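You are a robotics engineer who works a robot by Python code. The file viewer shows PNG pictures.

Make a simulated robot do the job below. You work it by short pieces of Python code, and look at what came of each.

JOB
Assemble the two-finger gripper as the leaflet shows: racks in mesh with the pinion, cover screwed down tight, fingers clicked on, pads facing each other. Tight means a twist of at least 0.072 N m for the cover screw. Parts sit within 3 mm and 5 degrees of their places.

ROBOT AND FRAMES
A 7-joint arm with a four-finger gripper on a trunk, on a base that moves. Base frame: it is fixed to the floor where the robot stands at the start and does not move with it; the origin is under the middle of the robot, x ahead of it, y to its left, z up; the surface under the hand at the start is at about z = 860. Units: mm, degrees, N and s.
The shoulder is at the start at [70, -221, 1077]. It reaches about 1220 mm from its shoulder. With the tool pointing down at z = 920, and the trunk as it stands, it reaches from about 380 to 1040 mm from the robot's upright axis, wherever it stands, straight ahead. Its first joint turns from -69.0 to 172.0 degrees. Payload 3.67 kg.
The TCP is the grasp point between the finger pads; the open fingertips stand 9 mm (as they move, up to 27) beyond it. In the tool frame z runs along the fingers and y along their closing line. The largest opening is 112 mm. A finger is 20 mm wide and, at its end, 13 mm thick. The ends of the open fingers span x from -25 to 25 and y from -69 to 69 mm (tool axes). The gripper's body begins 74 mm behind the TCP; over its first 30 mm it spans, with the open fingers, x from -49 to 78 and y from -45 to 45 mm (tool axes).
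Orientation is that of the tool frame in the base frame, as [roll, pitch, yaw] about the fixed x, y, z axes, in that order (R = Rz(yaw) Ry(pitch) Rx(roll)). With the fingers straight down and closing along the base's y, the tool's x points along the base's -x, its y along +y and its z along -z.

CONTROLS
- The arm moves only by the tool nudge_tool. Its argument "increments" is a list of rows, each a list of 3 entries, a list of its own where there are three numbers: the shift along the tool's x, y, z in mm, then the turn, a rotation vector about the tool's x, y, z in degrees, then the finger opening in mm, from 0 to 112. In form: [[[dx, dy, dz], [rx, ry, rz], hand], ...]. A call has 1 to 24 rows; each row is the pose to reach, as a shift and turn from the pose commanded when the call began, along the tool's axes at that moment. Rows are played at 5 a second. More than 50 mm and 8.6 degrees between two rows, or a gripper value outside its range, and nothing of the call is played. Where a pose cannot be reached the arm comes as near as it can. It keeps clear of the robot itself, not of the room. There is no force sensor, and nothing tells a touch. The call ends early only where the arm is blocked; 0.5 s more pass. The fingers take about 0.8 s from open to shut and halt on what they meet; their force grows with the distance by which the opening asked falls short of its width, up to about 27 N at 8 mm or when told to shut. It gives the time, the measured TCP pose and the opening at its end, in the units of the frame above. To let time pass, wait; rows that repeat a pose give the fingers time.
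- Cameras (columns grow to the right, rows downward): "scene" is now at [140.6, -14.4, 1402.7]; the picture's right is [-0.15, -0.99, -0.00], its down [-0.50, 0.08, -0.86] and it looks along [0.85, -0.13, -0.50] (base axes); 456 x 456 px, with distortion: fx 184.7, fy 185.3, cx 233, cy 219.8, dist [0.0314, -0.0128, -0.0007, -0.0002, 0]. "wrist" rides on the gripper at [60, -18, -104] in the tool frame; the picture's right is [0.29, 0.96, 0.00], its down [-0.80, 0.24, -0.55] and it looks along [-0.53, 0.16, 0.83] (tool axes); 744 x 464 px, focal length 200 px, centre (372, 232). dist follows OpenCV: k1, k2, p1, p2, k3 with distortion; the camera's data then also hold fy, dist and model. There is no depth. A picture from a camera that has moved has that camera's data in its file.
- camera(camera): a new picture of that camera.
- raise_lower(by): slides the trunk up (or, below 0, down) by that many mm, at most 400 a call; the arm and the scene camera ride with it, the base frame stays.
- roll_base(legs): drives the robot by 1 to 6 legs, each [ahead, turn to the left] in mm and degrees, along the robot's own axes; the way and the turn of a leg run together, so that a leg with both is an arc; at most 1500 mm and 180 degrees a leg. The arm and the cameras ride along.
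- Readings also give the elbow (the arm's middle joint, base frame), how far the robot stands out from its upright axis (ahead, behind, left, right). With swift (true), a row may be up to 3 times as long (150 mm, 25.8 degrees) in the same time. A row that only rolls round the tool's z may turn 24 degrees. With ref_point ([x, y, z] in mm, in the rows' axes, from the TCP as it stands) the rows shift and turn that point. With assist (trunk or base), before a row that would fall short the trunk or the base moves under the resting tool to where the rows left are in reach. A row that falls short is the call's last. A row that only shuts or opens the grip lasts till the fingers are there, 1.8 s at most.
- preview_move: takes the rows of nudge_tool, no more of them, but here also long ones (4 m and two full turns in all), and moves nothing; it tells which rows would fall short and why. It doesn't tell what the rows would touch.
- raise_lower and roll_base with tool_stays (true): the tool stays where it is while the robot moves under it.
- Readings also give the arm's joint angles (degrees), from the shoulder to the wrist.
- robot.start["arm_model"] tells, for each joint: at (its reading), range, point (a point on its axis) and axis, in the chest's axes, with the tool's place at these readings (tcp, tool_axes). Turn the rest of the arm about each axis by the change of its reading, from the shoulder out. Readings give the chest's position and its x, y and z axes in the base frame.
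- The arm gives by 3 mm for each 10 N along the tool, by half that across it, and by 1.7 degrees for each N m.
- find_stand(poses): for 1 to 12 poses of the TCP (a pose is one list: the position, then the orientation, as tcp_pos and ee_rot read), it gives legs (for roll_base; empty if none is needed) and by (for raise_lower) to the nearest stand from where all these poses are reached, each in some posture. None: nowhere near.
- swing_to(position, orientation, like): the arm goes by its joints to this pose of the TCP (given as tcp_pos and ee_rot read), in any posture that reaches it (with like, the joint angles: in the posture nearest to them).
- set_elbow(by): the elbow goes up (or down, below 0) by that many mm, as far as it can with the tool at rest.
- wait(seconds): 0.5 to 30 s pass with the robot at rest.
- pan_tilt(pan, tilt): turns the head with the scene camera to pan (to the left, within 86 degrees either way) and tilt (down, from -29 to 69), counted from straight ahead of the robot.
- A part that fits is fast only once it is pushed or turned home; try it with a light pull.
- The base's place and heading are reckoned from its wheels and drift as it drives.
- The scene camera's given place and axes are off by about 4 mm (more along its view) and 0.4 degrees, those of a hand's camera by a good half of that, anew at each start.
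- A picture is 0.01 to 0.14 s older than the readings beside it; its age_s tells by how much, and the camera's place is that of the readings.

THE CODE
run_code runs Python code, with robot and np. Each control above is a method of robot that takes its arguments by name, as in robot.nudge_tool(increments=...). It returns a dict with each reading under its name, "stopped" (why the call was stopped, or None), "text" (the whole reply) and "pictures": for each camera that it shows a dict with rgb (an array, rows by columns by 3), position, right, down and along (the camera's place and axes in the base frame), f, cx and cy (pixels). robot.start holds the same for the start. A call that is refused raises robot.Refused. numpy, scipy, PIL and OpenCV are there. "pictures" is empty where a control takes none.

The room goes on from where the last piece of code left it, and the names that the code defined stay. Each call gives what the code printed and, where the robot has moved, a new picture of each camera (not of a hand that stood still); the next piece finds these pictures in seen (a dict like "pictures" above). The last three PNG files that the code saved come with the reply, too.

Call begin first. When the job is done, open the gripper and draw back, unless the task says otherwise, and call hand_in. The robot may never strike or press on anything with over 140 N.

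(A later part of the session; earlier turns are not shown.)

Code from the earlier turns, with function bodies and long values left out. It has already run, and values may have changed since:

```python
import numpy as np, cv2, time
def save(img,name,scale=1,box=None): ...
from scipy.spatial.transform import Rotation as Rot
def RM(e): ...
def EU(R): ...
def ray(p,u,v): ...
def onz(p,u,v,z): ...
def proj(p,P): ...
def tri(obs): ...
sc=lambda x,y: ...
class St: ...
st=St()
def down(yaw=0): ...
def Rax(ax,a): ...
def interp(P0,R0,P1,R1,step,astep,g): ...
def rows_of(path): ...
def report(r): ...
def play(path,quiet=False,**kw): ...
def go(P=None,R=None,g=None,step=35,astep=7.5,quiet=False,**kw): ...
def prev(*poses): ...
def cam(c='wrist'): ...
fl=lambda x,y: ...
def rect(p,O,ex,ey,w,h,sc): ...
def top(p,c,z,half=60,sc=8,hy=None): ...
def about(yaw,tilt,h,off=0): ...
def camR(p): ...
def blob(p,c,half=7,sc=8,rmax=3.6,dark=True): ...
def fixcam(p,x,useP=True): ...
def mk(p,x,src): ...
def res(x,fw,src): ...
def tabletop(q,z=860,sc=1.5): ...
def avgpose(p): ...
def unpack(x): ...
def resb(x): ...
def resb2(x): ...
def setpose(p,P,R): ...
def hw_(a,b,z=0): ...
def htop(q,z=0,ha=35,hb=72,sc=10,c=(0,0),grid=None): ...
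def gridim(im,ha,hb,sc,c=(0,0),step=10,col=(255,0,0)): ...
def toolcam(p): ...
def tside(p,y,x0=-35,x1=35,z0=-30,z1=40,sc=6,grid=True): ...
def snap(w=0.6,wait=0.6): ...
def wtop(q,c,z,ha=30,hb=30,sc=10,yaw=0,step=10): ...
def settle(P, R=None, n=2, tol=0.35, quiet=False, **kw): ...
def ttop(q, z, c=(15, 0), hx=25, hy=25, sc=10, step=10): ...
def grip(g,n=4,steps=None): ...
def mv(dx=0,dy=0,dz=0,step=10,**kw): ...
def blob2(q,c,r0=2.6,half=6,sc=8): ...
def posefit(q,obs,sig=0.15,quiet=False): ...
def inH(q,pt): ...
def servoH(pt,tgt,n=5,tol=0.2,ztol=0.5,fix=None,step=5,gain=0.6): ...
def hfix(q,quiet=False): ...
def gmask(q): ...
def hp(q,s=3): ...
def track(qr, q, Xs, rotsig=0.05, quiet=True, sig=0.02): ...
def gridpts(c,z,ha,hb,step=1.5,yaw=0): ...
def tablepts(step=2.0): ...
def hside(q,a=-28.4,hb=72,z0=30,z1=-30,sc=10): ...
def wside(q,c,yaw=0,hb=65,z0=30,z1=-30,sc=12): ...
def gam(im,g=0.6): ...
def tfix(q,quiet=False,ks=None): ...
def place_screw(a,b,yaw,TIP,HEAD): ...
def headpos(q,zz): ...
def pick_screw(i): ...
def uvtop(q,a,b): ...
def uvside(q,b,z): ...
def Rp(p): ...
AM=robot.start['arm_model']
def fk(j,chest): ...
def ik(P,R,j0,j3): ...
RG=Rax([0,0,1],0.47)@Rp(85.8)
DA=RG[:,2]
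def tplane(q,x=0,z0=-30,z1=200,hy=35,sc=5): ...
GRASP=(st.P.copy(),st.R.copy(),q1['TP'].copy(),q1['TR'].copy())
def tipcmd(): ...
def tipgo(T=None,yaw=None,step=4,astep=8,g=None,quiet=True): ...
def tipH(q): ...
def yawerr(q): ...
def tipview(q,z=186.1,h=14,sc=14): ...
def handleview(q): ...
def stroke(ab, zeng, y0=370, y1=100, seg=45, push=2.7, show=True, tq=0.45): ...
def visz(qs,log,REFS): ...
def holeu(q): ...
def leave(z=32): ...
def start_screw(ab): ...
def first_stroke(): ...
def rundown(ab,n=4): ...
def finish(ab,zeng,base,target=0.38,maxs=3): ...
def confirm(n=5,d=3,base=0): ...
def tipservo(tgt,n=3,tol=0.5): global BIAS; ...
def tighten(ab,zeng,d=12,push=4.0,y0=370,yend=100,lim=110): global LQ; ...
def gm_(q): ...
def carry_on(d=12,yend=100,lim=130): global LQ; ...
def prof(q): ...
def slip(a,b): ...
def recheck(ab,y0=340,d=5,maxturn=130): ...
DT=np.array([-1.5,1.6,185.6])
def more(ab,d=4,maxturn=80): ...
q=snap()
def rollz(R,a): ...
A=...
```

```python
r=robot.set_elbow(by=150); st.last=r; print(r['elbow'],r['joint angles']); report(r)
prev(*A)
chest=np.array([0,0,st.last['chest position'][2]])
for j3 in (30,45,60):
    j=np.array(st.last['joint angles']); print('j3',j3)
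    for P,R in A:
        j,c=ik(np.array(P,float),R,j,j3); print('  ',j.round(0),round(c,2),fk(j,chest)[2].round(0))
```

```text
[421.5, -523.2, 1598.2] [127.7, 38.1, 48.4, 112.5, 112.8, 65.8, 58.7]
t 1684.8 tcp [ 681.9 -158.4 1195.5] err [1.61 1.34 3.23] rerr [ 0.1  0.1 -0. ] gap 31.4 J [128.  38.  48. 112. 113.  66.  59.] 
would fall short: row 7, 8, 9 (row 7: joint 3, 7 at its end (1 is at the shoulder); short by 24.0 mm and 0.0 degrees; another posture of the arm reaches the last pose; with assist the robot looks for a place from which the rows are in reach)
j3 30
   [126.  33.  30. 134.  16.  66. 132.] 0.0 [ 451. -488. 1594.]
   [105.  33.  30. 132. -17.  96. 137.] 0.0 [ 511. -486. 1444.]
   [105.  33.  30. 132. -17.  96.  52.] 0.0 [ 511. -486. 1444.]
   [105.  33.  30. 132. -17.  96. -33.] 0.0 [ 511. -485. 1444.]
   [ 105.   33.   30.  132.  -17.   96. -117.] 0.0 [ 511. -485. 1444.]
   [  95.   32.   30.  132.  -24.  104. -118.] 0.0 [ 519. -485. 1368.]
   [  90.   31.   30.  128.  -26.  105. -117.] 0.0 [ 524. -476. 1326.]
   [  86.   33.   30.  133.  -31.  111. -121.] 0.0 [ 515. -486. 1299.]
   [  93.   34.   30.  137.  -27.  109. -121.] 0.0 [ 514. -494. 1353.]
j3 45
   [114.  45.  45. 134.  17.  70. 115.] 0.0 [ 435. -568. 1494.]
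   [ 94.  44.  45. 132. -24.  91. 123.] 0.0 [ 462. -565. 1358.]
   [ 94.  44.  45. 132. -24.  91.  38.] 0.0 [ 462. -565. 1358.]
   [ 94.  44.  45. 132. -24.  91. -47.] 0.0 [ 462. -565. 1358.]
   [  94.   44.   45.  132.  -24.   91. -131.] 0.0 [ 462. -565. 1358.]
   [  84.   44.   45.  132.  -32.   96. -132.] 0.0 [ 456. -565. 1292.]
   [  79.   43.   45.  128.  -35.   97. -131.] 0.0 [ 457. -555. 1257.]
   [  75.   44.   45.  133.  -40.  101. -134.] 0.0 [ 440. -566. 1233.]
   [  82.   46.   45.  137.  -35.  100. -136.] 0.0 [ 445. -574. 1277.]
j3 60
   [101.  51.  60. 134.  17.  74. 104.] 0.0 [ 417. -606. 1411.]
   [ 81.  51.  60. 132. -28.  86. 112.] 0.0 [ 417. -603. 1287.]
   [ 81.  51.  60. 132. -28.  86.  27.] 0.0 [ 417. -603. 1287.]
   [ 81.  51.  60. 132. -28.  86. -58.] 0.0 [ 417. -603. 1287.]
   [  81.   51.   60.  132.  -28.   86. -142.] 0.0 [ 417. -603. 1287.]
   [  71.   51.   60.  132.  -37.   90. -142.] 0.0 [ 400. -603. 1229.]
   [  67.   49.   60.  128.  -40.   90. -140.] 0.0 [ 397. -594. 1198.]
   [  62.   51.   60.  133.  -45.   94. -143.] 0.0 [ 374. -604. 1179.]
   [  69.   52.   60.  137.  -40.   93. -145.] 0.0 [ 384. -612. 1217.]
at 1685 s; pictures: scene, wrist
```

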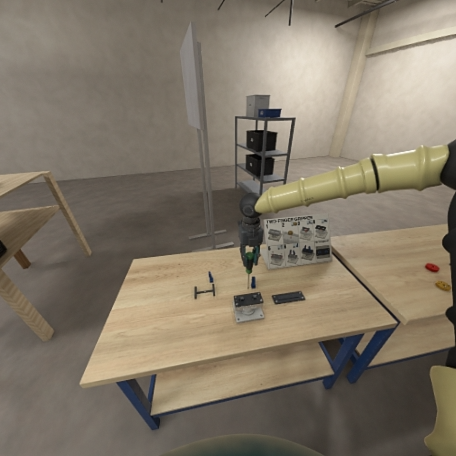

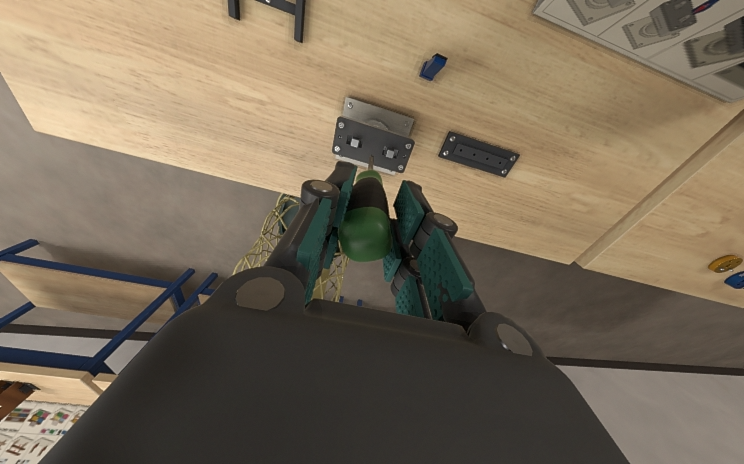

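```python
print(st.last['text'])
q=snap(); s=cam('scene')
save(q['rgb'],'w.png',2); save(s['rgb'],'s.png',2)
print([ (j['range']) for j in AM['joints']] if 'joints' in AM else AM)
```

```text
t: 1684.8
tcp_pos: [681.9, -158.4, 1195.5]
ee_rot: [-179.9, 0.1, 0.0]
finger_gap: 31.4
joint angles: [127.7, 38.1, 48.4, 112.5, 112.8, 65.8, 58.7]
elbow: [421.5, -523.2, 1598.2]
trunk travel left (down, up): [-807.0, 33.0]
robot x, y, heading: [1.7, -6.3, 0.4]
stands out: [769.0, 280.0, 300.0, 616.0]
chest position: [0.5, 0.0, 1358.4]
chest axes: [[1.0, -0.0001, -0.0003], [0.0001, 1.0, 0.0007], [0.0003, -0.0007, 1.0]]
head pan, tilt: [-8.8, 30.1]
{'at': [163.35, 4.41, -0.06, 103.34, -4.86, -60.05, 1.1], 'range': [[-66.0, 170.0], [-23.0, 147.0], [-147.0, 147.0], [2.0, 144.0], [-164.0, 164.0], [-115.0, 115.0], [-172.0, 172.0]], 'point': [[69.8, -135.8, 0.1], [69.8, -221.1, 0.2], [114.4, -233.1, 149.2], [253.3, -261.0, 486.5], [404.6, -261.2, 441.4], [687.4, -255.8, 278.5], [687.4, -255.8, 223.5]], 'axis': [[0.0, -1.0, 0.0003], [0.9581, -0.0001, -0.2863], [0.2855, -0.0766, 0.9553], [0.023, 0.9971, 0.0731], [0.8664, 0.0166, -0.4991], [0.0193, -0.9998, 0.0003], [0.0001, -0.0003, -1.0]], 'slides': [False, False, False, False, False, False, False], 'tcp': [687.4, -255.9, 57.0], 'tool_axes': [[-1.0, -0.0001, -0.0001], [-0.0001, 1.0, -0.0003], [0.0001, -0.0003, -1.0]]}
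at 1685 s; pictures: scene, wrist, w.png, s.png
```

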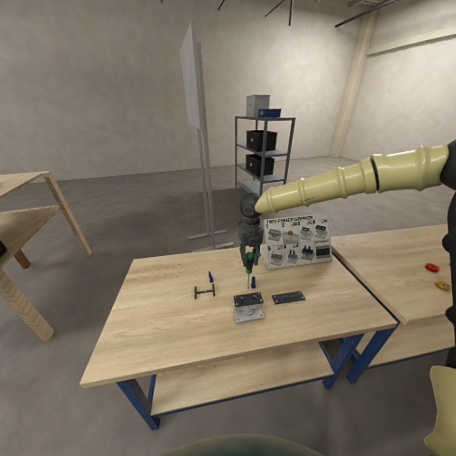

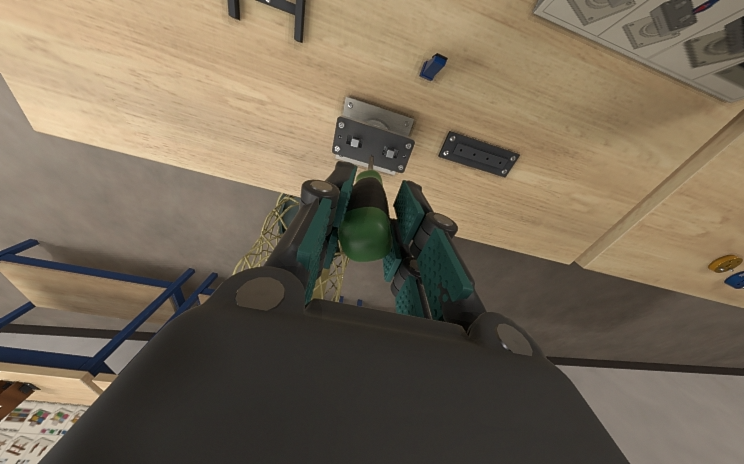

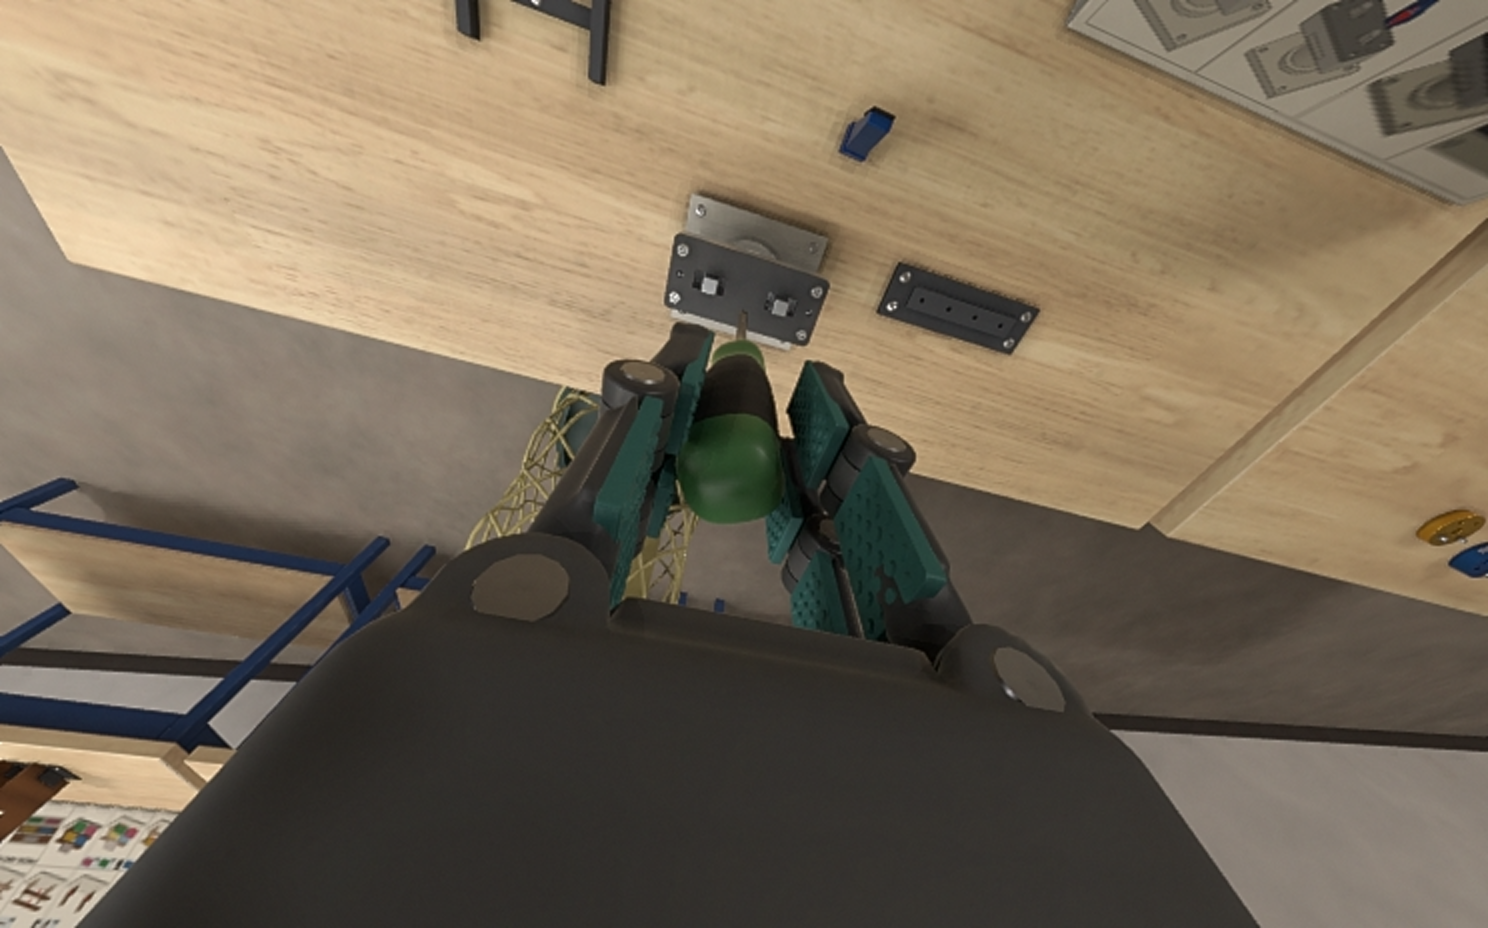

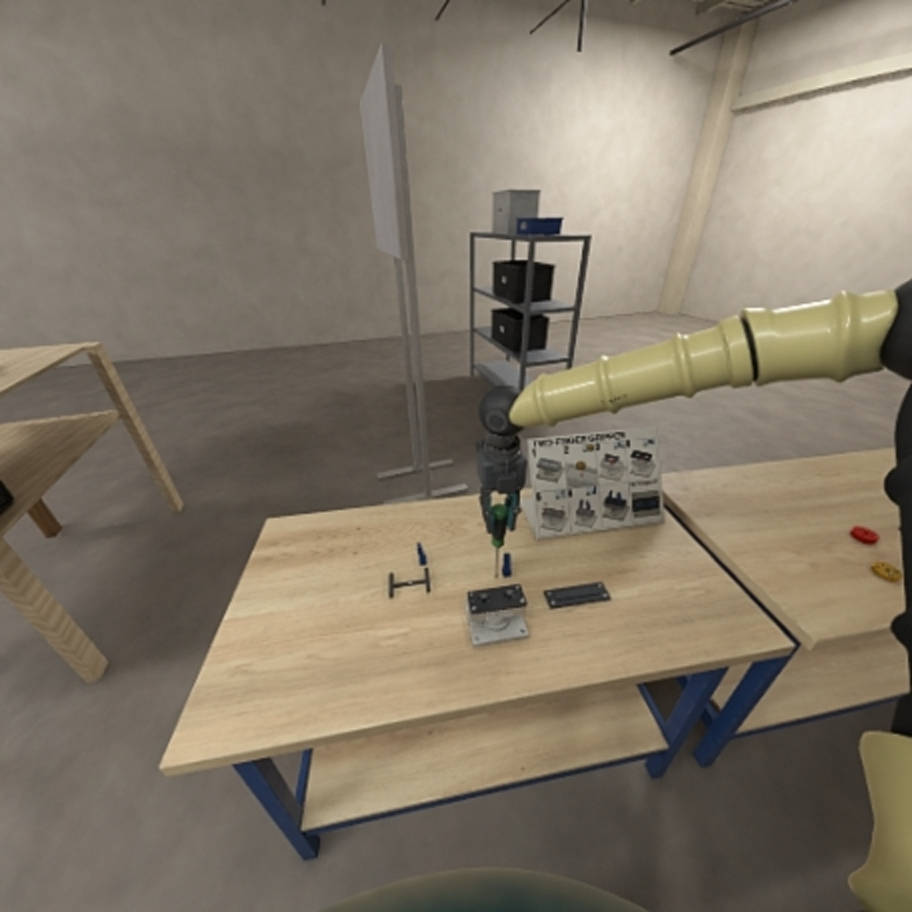

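```python
for P,R in A: print(np.round(P,1), np.round(Rot.from_matrix(RG.T@R).as_rotvec(degrees=True),1))
print(chest)
j=np.array(st.last['joint angles'])
chest=np.array(st.last['chest position'])
for P,R in [(np.array([680,-162,1100]),Rp(60)),(np.array([680,-162,1070]),RG),(np.array([640,-162,1030]),RG),(GRASP[0],RG)]:
    j,c=ik(np.array(P,float),R,j,48); print(np.round(j),round(c,3))
print(len(HIST) if 'HIST' in globals() else None)
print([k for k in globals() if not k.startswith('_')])
```

```text
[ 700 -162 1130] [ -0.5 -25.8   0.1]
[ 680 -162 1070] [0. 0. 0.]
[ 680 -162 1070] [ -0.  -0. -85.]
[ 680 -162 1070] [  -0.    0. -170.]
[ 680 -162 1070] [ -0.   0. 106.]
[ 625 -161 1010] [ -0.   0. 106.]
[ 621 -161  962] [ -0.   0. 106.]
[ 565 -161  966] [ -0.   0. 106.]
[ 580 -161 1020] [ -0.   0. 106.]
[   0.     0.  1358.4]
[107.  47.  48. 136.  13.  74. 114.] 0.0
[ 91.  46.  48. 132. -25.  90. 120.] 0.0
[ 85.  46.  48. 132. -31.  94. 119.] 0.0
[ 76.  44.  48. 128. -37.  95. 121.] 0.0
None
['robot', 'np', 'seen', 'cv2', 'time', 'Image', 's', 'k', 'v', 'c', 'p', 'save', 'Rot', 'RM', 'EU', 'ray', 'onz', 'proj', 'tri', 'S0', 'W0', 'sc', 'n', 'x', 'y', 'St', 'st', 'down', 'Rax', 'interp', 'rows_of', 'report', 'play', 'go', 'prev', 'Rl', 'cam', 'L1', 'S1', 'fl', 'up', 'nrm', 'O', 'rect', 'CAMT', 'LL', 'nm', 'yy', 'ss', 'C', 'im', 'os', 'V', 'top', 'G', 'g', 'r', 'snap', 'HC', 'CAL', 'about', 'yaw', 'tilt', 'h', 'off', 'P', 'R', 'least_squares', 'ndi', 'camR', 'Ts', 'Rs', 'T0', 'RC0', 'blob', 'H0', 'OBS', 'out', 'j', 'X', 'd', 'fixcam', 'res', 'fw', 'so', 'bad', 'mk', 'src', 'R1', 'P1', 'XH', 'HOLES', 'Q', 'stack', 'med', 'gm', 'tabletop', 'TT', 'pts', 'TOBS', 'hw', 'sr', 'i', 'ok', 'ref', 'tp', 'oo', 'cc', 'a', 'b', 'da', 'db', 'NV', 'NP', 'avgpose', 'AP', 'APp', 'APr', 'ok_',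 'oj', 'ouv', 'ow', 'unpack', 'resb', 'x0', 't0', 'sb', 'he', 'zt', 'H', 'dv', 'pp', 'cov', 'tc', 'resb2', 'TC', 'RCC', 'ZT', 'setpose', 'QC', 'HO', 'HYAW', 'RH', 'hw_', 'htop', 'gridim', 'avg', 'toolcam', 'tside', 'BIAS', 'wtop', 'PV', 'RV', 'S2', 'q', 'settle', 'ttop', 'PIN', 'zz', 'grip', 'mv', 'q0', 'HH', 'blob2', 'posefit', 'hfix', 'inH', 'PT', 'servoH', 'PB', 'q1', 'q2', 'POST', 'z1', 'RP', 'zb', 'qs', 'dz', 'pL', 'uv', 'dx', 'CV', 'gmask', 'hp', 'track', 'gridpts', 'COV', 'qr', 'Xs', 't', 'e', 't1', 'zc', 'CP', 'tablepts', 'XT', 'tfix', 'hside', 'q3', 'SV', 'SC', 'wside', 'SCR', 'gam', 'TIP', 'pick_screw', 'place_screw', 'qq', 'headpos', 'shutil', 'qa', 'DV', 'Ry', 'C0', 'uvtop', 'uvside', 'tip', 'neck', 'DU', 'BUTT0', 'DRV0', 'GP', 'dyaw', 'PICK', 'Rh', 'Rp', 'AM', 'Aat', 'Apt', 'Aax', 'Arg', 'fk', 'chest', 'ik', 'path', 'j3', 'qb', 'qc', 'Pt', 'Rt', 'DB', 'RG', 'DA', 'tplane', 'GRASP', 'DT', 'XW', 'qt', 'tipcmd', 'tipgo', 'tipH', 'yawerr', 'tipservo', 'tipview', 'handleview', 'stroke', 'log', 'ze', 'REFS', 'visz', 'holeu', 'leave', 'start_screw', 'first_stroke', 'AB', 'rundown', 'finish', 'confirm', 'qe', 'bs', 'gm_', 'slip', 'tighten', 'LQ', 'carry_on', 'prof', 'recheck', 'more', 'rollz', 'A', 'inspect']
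at 1685 s; pictures: none, as the robot has not moved
```

```python
go([700,-162,1130],Rp(60),step=25,astep=6)
go([680,-162,1070],RG,step=25,astep=6)
for a in (-85,-170,-254):
    go(None,rollz(RG,a),astep=8)
prev(*A[5:])
q=snap(); s=cam('scene'); save(q['rgb'],'w.png',2); save(s['rgb'],'s.png',3,box=(150,180,380,380))
```

```text
t 1687.9 tcp [ 701.1 -162.8 1133.3] err [ 1.1 -0.8  3.3] rerr [ 0.1   0.2  -0.15] gap 31.4 J [118.  42.  41. 134.  18.  69. 119.] 
t 1689.5 tcp [ 682.2 -162.  1071.6] err [2.2 0.  1.6] rerr [-0.04 -0.1   0.21] gap 31.4 J [100.  38.  37. 132. -20.  94. 130.] 
t 1692.2 tcp [ 681.1 -161.8 1071.8] err [1.1 0.2 1.8] rerr [-0.19 -0.02 -0.32] gap 31.4 J [114.  13.  15. 132.  -5. 101.  75.] 
t 1694.8 tcp [ 680.8 -161.  1072.4] err [0.8 1.  2.4] rerr [ 0.14 -0.17 -0.04] gap 31.4 J [118. -11.   2. 132.   9. 100.  16.] 
t 1697.5 tcp [ 681.3 -161.2 1072.6] err [1.3 0.8 2.6] rerr [-0.06 -0.07 -0.  ] gap 31.4 J [118. -11.   2. 132.   9. 100. -68.] 
every row is in reach
at 1698 s; pictures: scene, wrist, w.png, s.png
```

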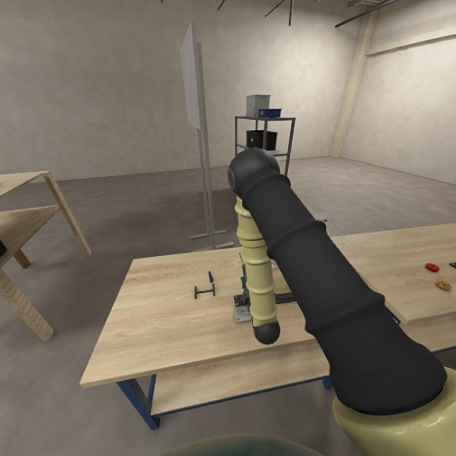

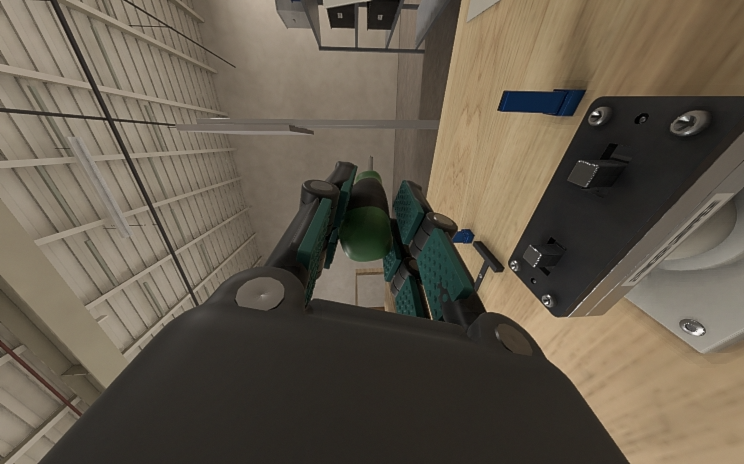

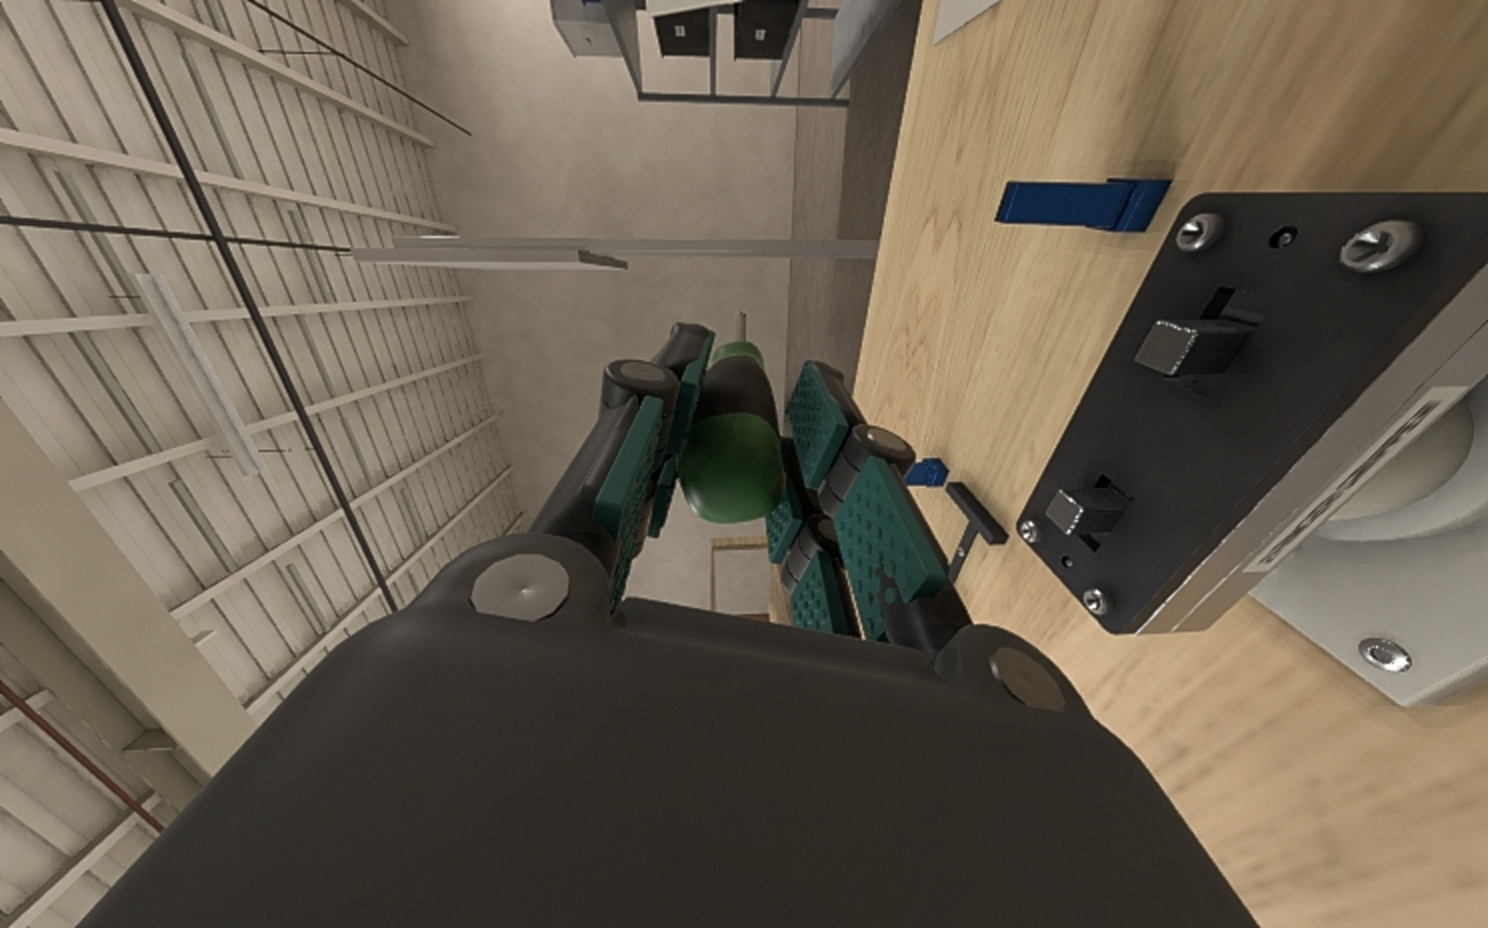

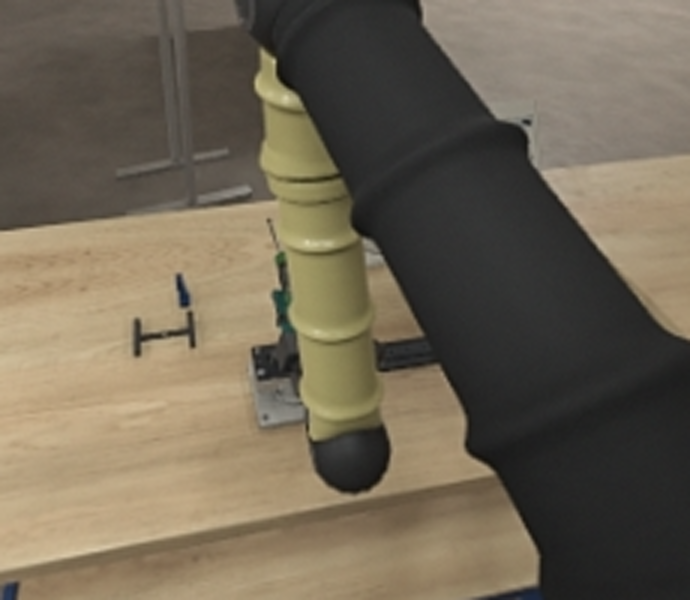

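```python
RG2=st.R.copy()
go([625,-161,1010],step=20)
go([620,-161.5,973],step=10)
q=snap(); BIAS=q['Pa']-st.P; print(BIAS,q['Pa'])
q=snap(); save(gam(q['rgb'],0.7),'w.png',2)
print(inH(q,[0,0,0]), inH(q,DT), inH(q,[25,29,25.3]), inH(q,[-25,29,25.3]),inH(q,[-25,16,25.3]))
```

```text
t 1699.6 tcp [ 624.9 -160.8 1013.1] err [-0.1  0.2  3.1] rerr [ 0.04 -0.07 -0.  ] gap 31.4 J [108. -11.   2. 132.  11. 110. -68.] 
t 1700.8 tcp [ 620.4 -161.3  976.8] err [0.4 0.2 3.8] rerr [ 0.04 -0.07 -0.  ] gap 31.4 J [103. -12.   1. 129.  11. 112. -68.] 
[0.89 0.38 3.24] [ 620.89 -161.12  976.24]
[-57.83   1.09  39.53] [127.19   4.39  25.09] [-34.97 -14.75   3.03] [-34.35  33.31  16.81] [-33.42  29.72  29.27]
at 1702 s; pictures: scene, wrist, w.png
```

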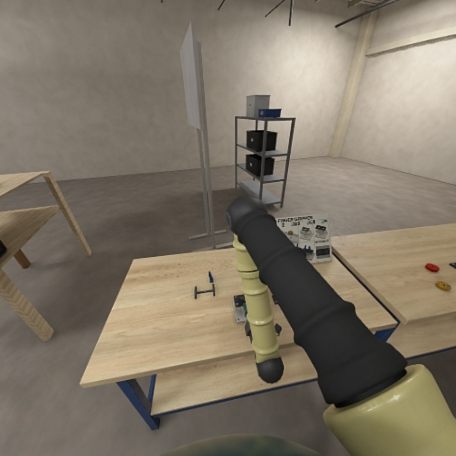

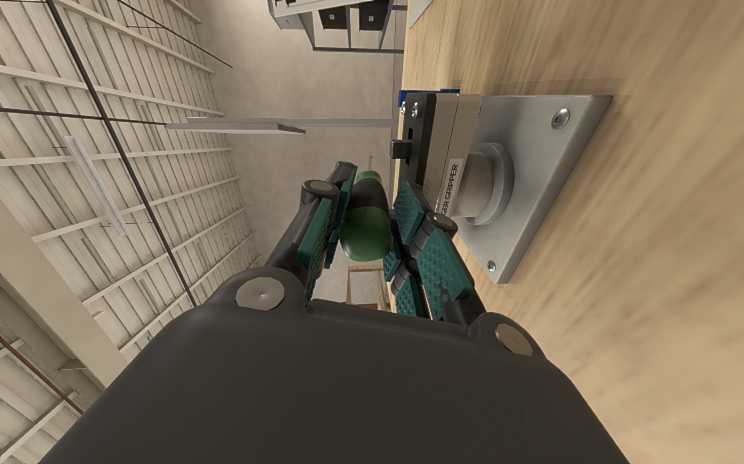

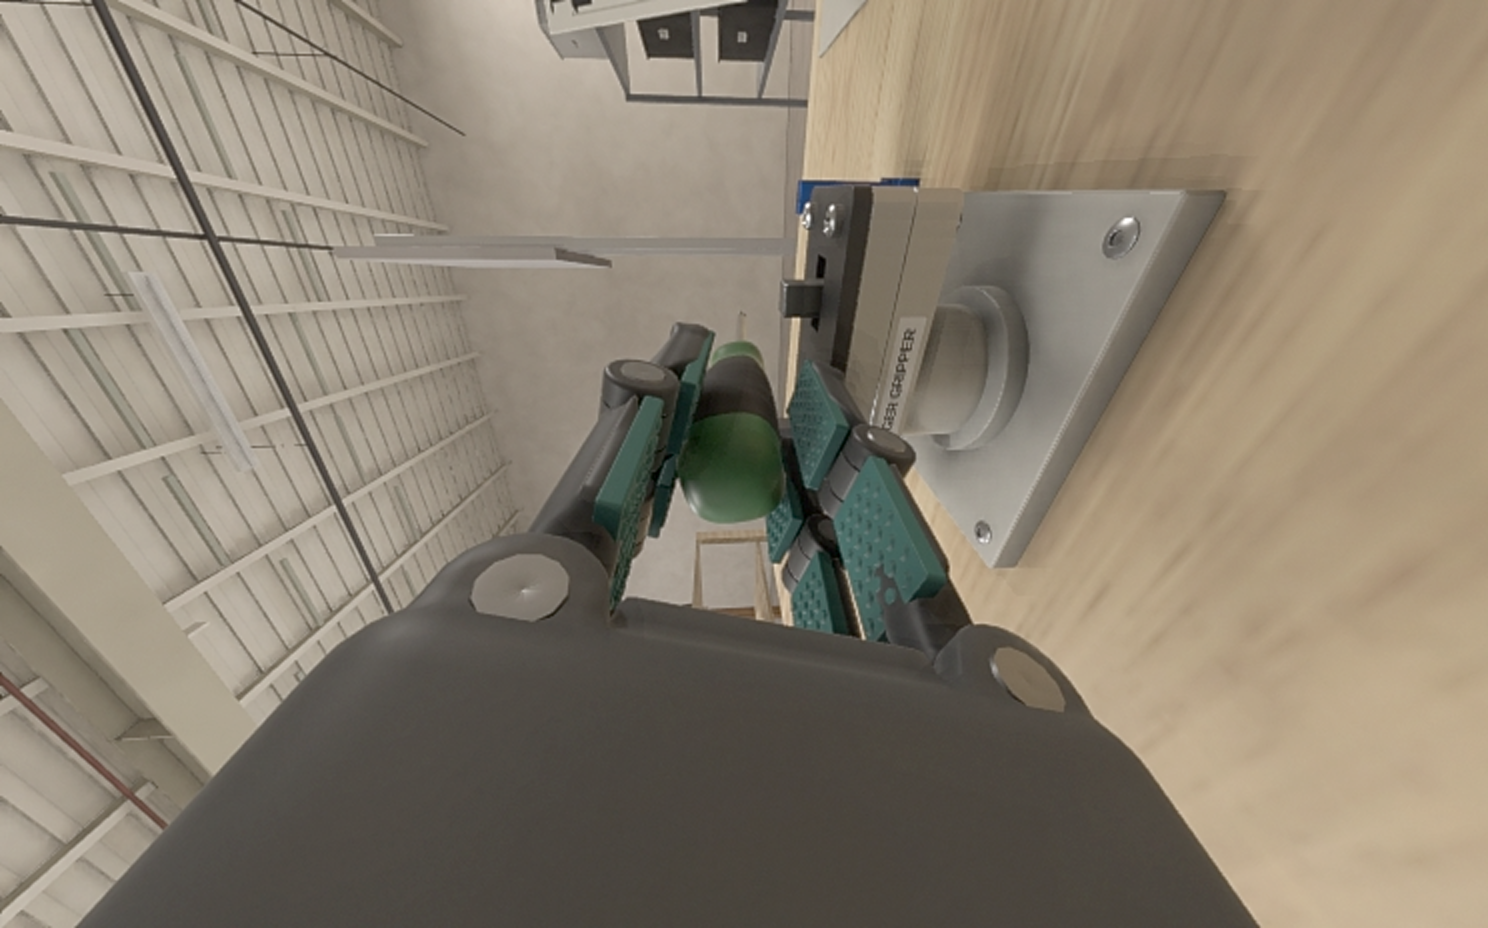

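```python
ims=[]
for z in (966,963.5,962,961):
    go(np.array([621.0,-161.2,z])-BIAS,step=3,quiet=True); q=snap()
    print(z,q['Pa'],np.degrees(Rot.from_matrix(q['TR']@st.R.T).as_rotvec()),q['g'])
    ims.append(gam(cv2.resize(q['rgb'][120:270,330:450],None,fx=4,fy=4,interpolation=cv2.INTER_CUBIC),0.6))
save(np.hstack(ims),'a.png')
```

```text
966 [ 621.34 -160.98  965.75] [ 0.08 -0.07 -0.04] 31.4
963.5 [ 621.49 -161.23  962.85] [ 0.   -0.11 -0.03] 31.4
962 [ 620.36 -160.96  960.82] [ 0.07 -0.06 -0.06] 31.4
961 [ 620.95 -160.78  960.18] [-0.   -0.05 -0.  ] 31.4
at 1707 s; pictures: scene, wrist, a.png
```

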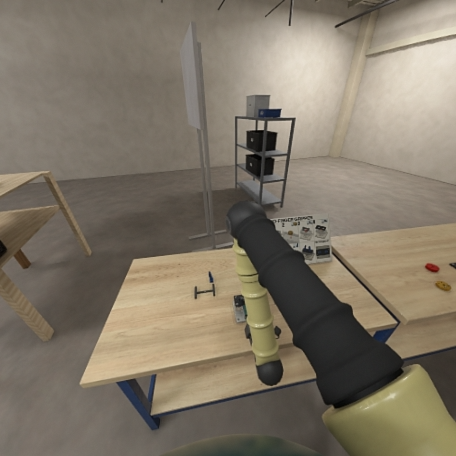

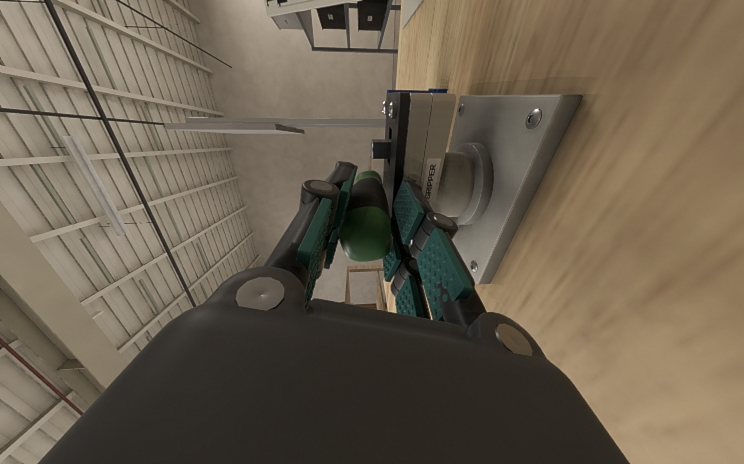

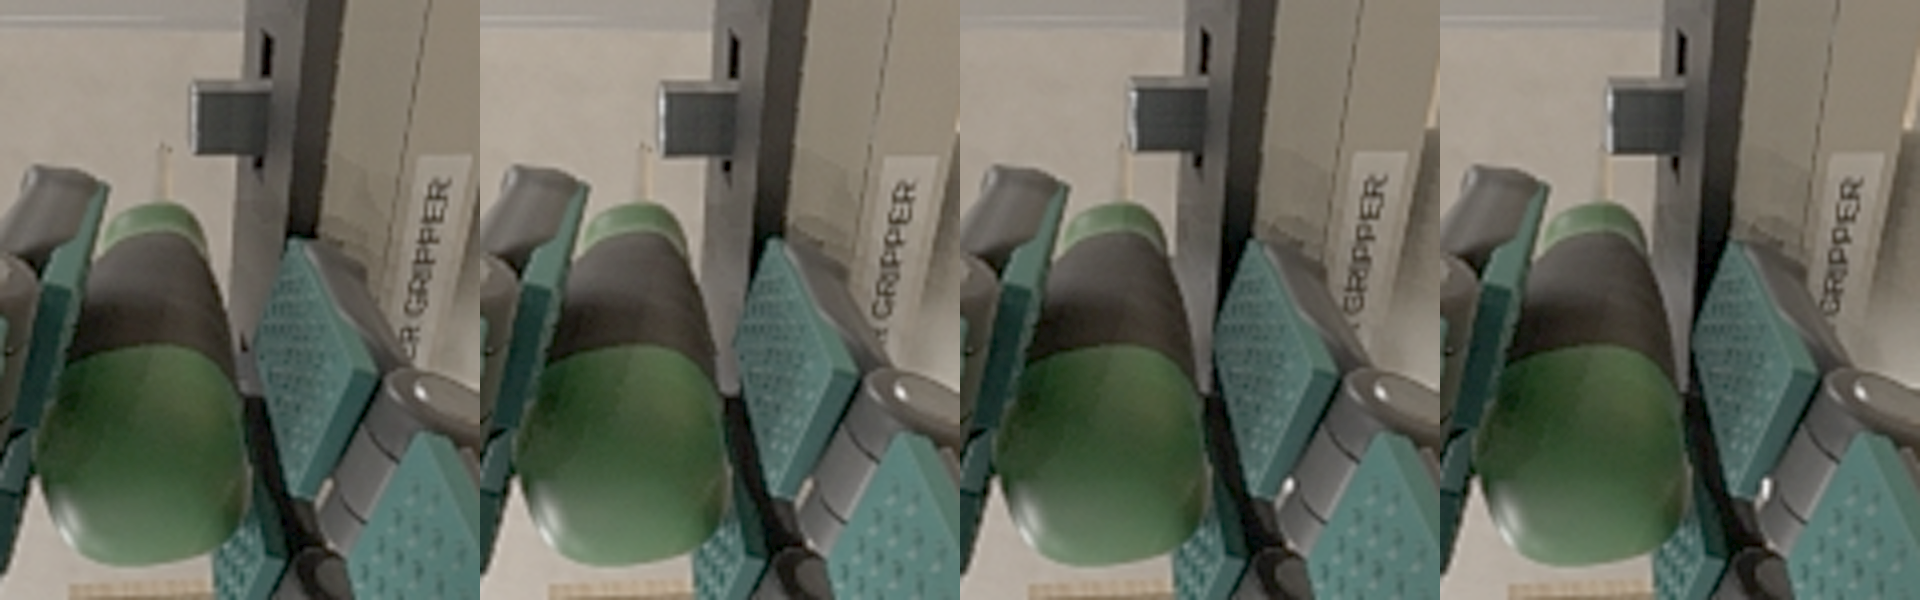

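```python
ims=[]
for k in range(3):
    mv(dz=-0.9,quiet=True); q=snap()
    print(st.P+BIAS,q['Pa'],np.degrees(Rot.from_matrix(q['TR']@st.R.T).as_rotvec()),q['g'])
    ims.append(gam(cv2.resize(q['rgb'][120:270,330:450],None,fx=4,fy=4,interpolation=cv2.INTER_CUBIC),0.6))
    if np.degrees(Rot.from_matrix(q['TR']@st.R.T).as_rotvec())[1]<-0.35: break
save(np.hstack(ims),'a.png')
```

```text
[ 621.  -161.2  960.1] [ 621.95 -160.59  959.45] [ 0.05 -0.06 -0.04] 31.4
[ 621.  -161.2  959.2] [ 620.83 -159.61  957.93] [ 0.02 -0.29 -0.13] 31.4
[ 621.  -161.2  958.3] [ 620.4  -159.13  958.23] [ 0.17 -0.68 -0.08] 31.4
at 1710 s; pictures: scene, wrist, a.png
```

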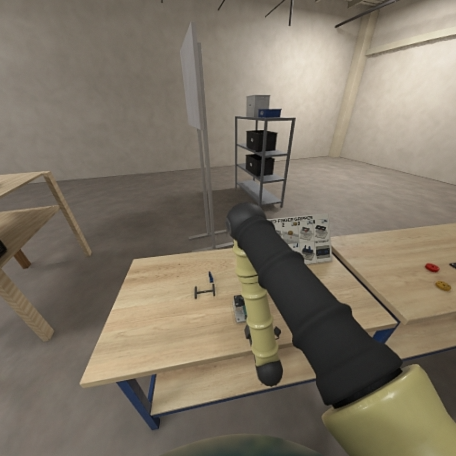

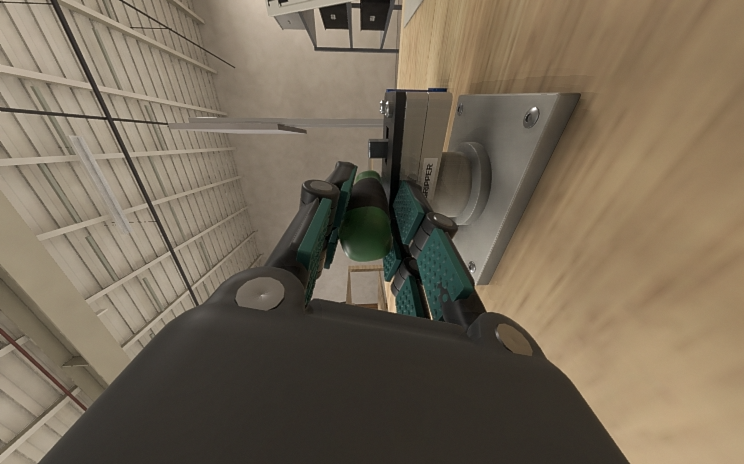

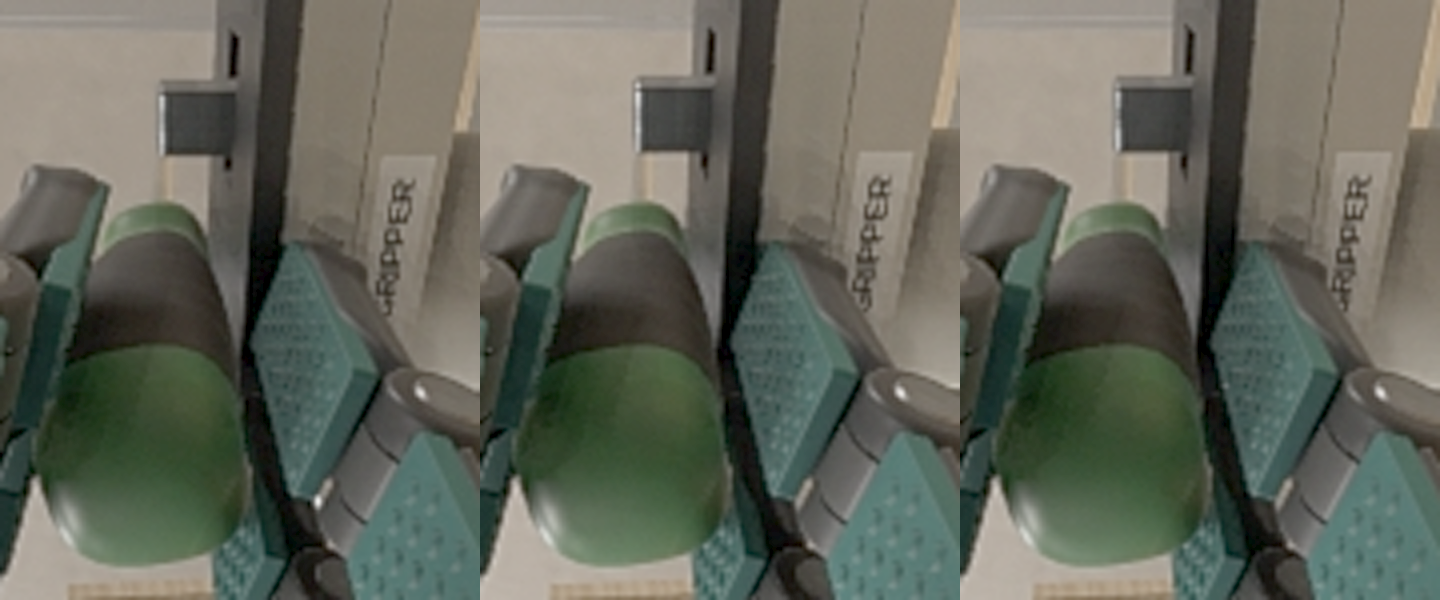

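```python
mv(dz=1.1,quiet=True); q=snap(); print(q['Pa'],np.degrees(Rot.from_matrix(q['TR']@st.R.T).as_rotvec()))
ims=[]
grip(36,steps=[22,26,29,32.5],n=3); q=snap(); ims.append(gam(cv2.resize(q['rgb'][120:290,320:460],None,fx=4,fy=4,interpolation=cv2.INTER_CUBIC),0.6))
grip(46,steps=[39.5,43],n=3); q=snap(wait=1.5); ims.append(gam(cv2.resize(q['rgb'][120:290,320:460],None,fx=4,fy=4,interpolation=cv2.INTER_CUBIC),0.6))
q=snap(wait=2); ims.append(gam(cv2.resize(q['rgb'][120:290,320:460],None,fx=4,fy=4,interpolation=cv2.INTER_CUBIC),0.6))
save(np.hstack(ims),'a.png')
```

```text
[ 620.63 -159.31  958.82] [-0.01 -0.09 -0.06]
t 1713.1 tcp [ 621.3 -160.5  958.2] err [1.19 1.08 2.04] rerr [ 0.15 -0.26  0.04] gap 36.0 J [101. -12.   0. 127.  11. 112. -67.] 
t 1715.1 tcp [ 621.2 -160.5  958.5] err [1.09 1.08 2.34] rerr [ 0.15 -0.26  0.04] gap 46.3 J [101. -12.   0. 127.  11. 112. -67.]
at 1719 s; pictures: scene, wrist, a.png
```

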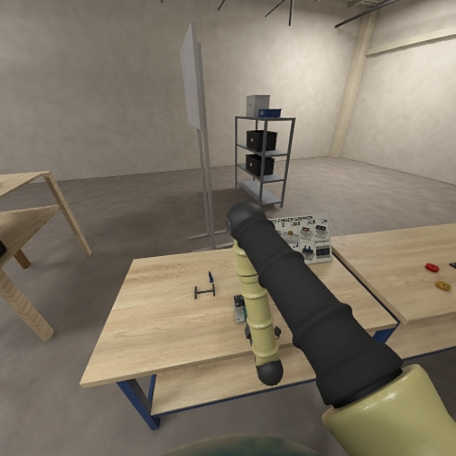

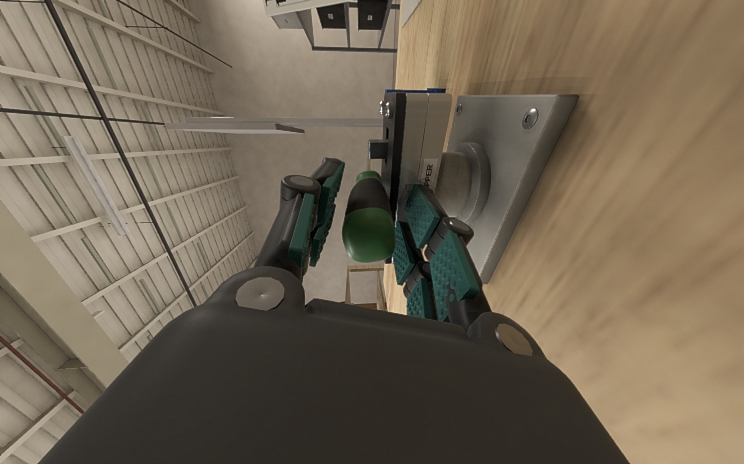

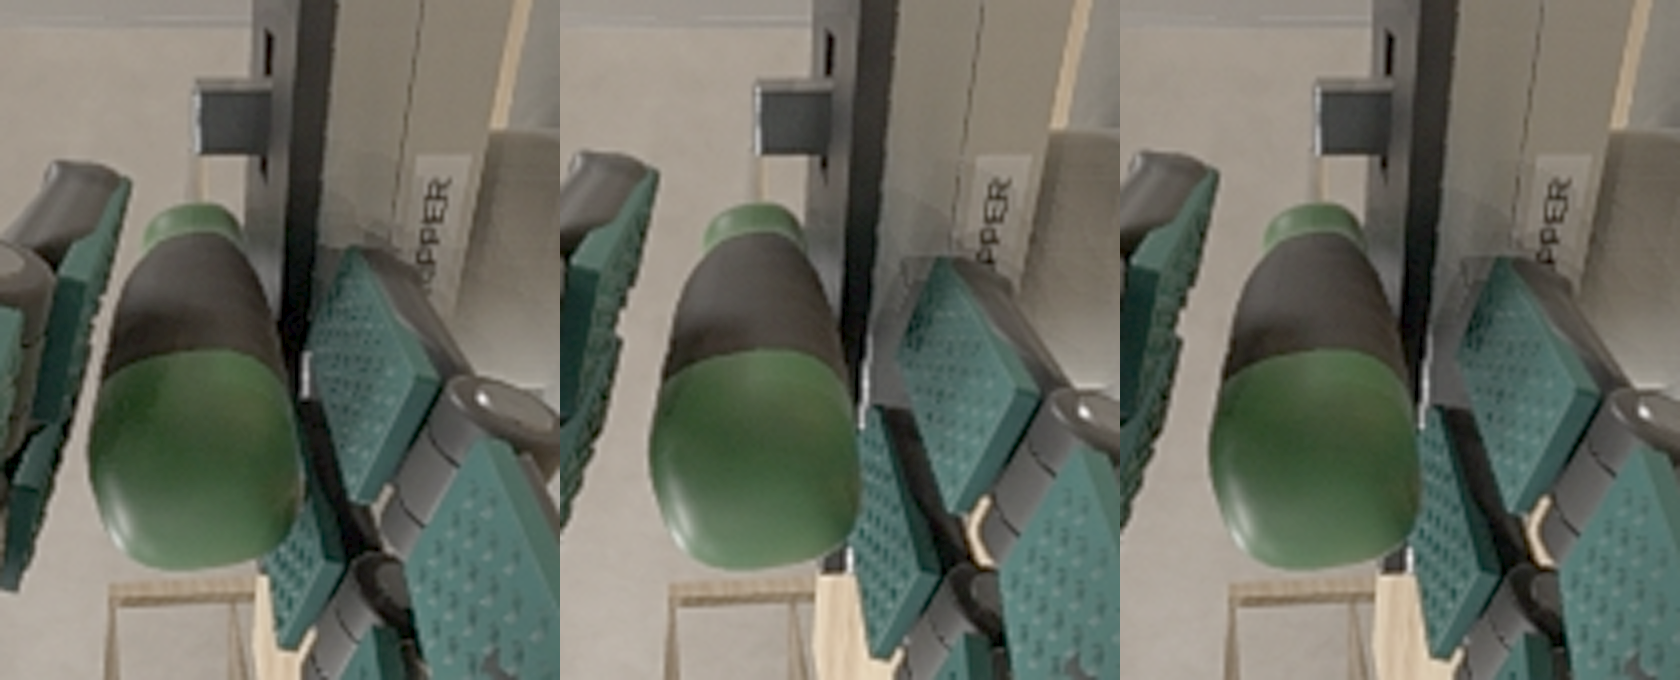

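```python
go(st.P-DA*56,step=10)
q=snap(); save(gam(q['rgb'],0.7),'w.png',2)
go([570,-161,1020],step=20)
go([660,-161,1110],step=30)
go(None,rollz(RG,-170),astep=8); go(None,rollz(RG,-85),astep=8)
q=snap(); save(gam(q['rgb'],0.7),'w2.png',2)
```

```text
t 1720.4 tcp [ 566.5 -162.5  963.1] err [2.22 0.43 2.84] rerr [ 0.14  0.41 -0.27] gap 46.3 J [ 99. -23.  -5. 133.  22. 115. -54.] 
t 1722.2 tcp [ 572.2 -160.6 1024. ] err [2.2 0.4 4. ] rerr [ 0.04 -0.07 -0.1 ] gap 46.3 J [108. -19.  -0. 139.  18. 115. -59.] 
t 1723.8 tcp [ 660.6 -159.6 1113. ] err [0.6 1.4 3. ] rerr [0.14 0.03 0.02] gap 46.3 J [124. -12.   3. 137.  10.  99. -68.] 
t 1726.4 tcp [ 660.1 -160.8 1114. ] err [0.1 0.2 4. ] rerr [ 0.17  0.26 -0.3 ] gap 46.3 J [117.  21.  20. 137.  -7. 100. -20.] 
t 1729.0 tcp [ 662.1 -159.8 1112.2] err [2.1 1.2 2.2] rerr [ 0.21  0.09 -0.11] gap 46.3 J [100.  44.  44. 137. -19.  93.  37.]
at 1730 s; pictures: scene, wrist, w.png, w2.png
```

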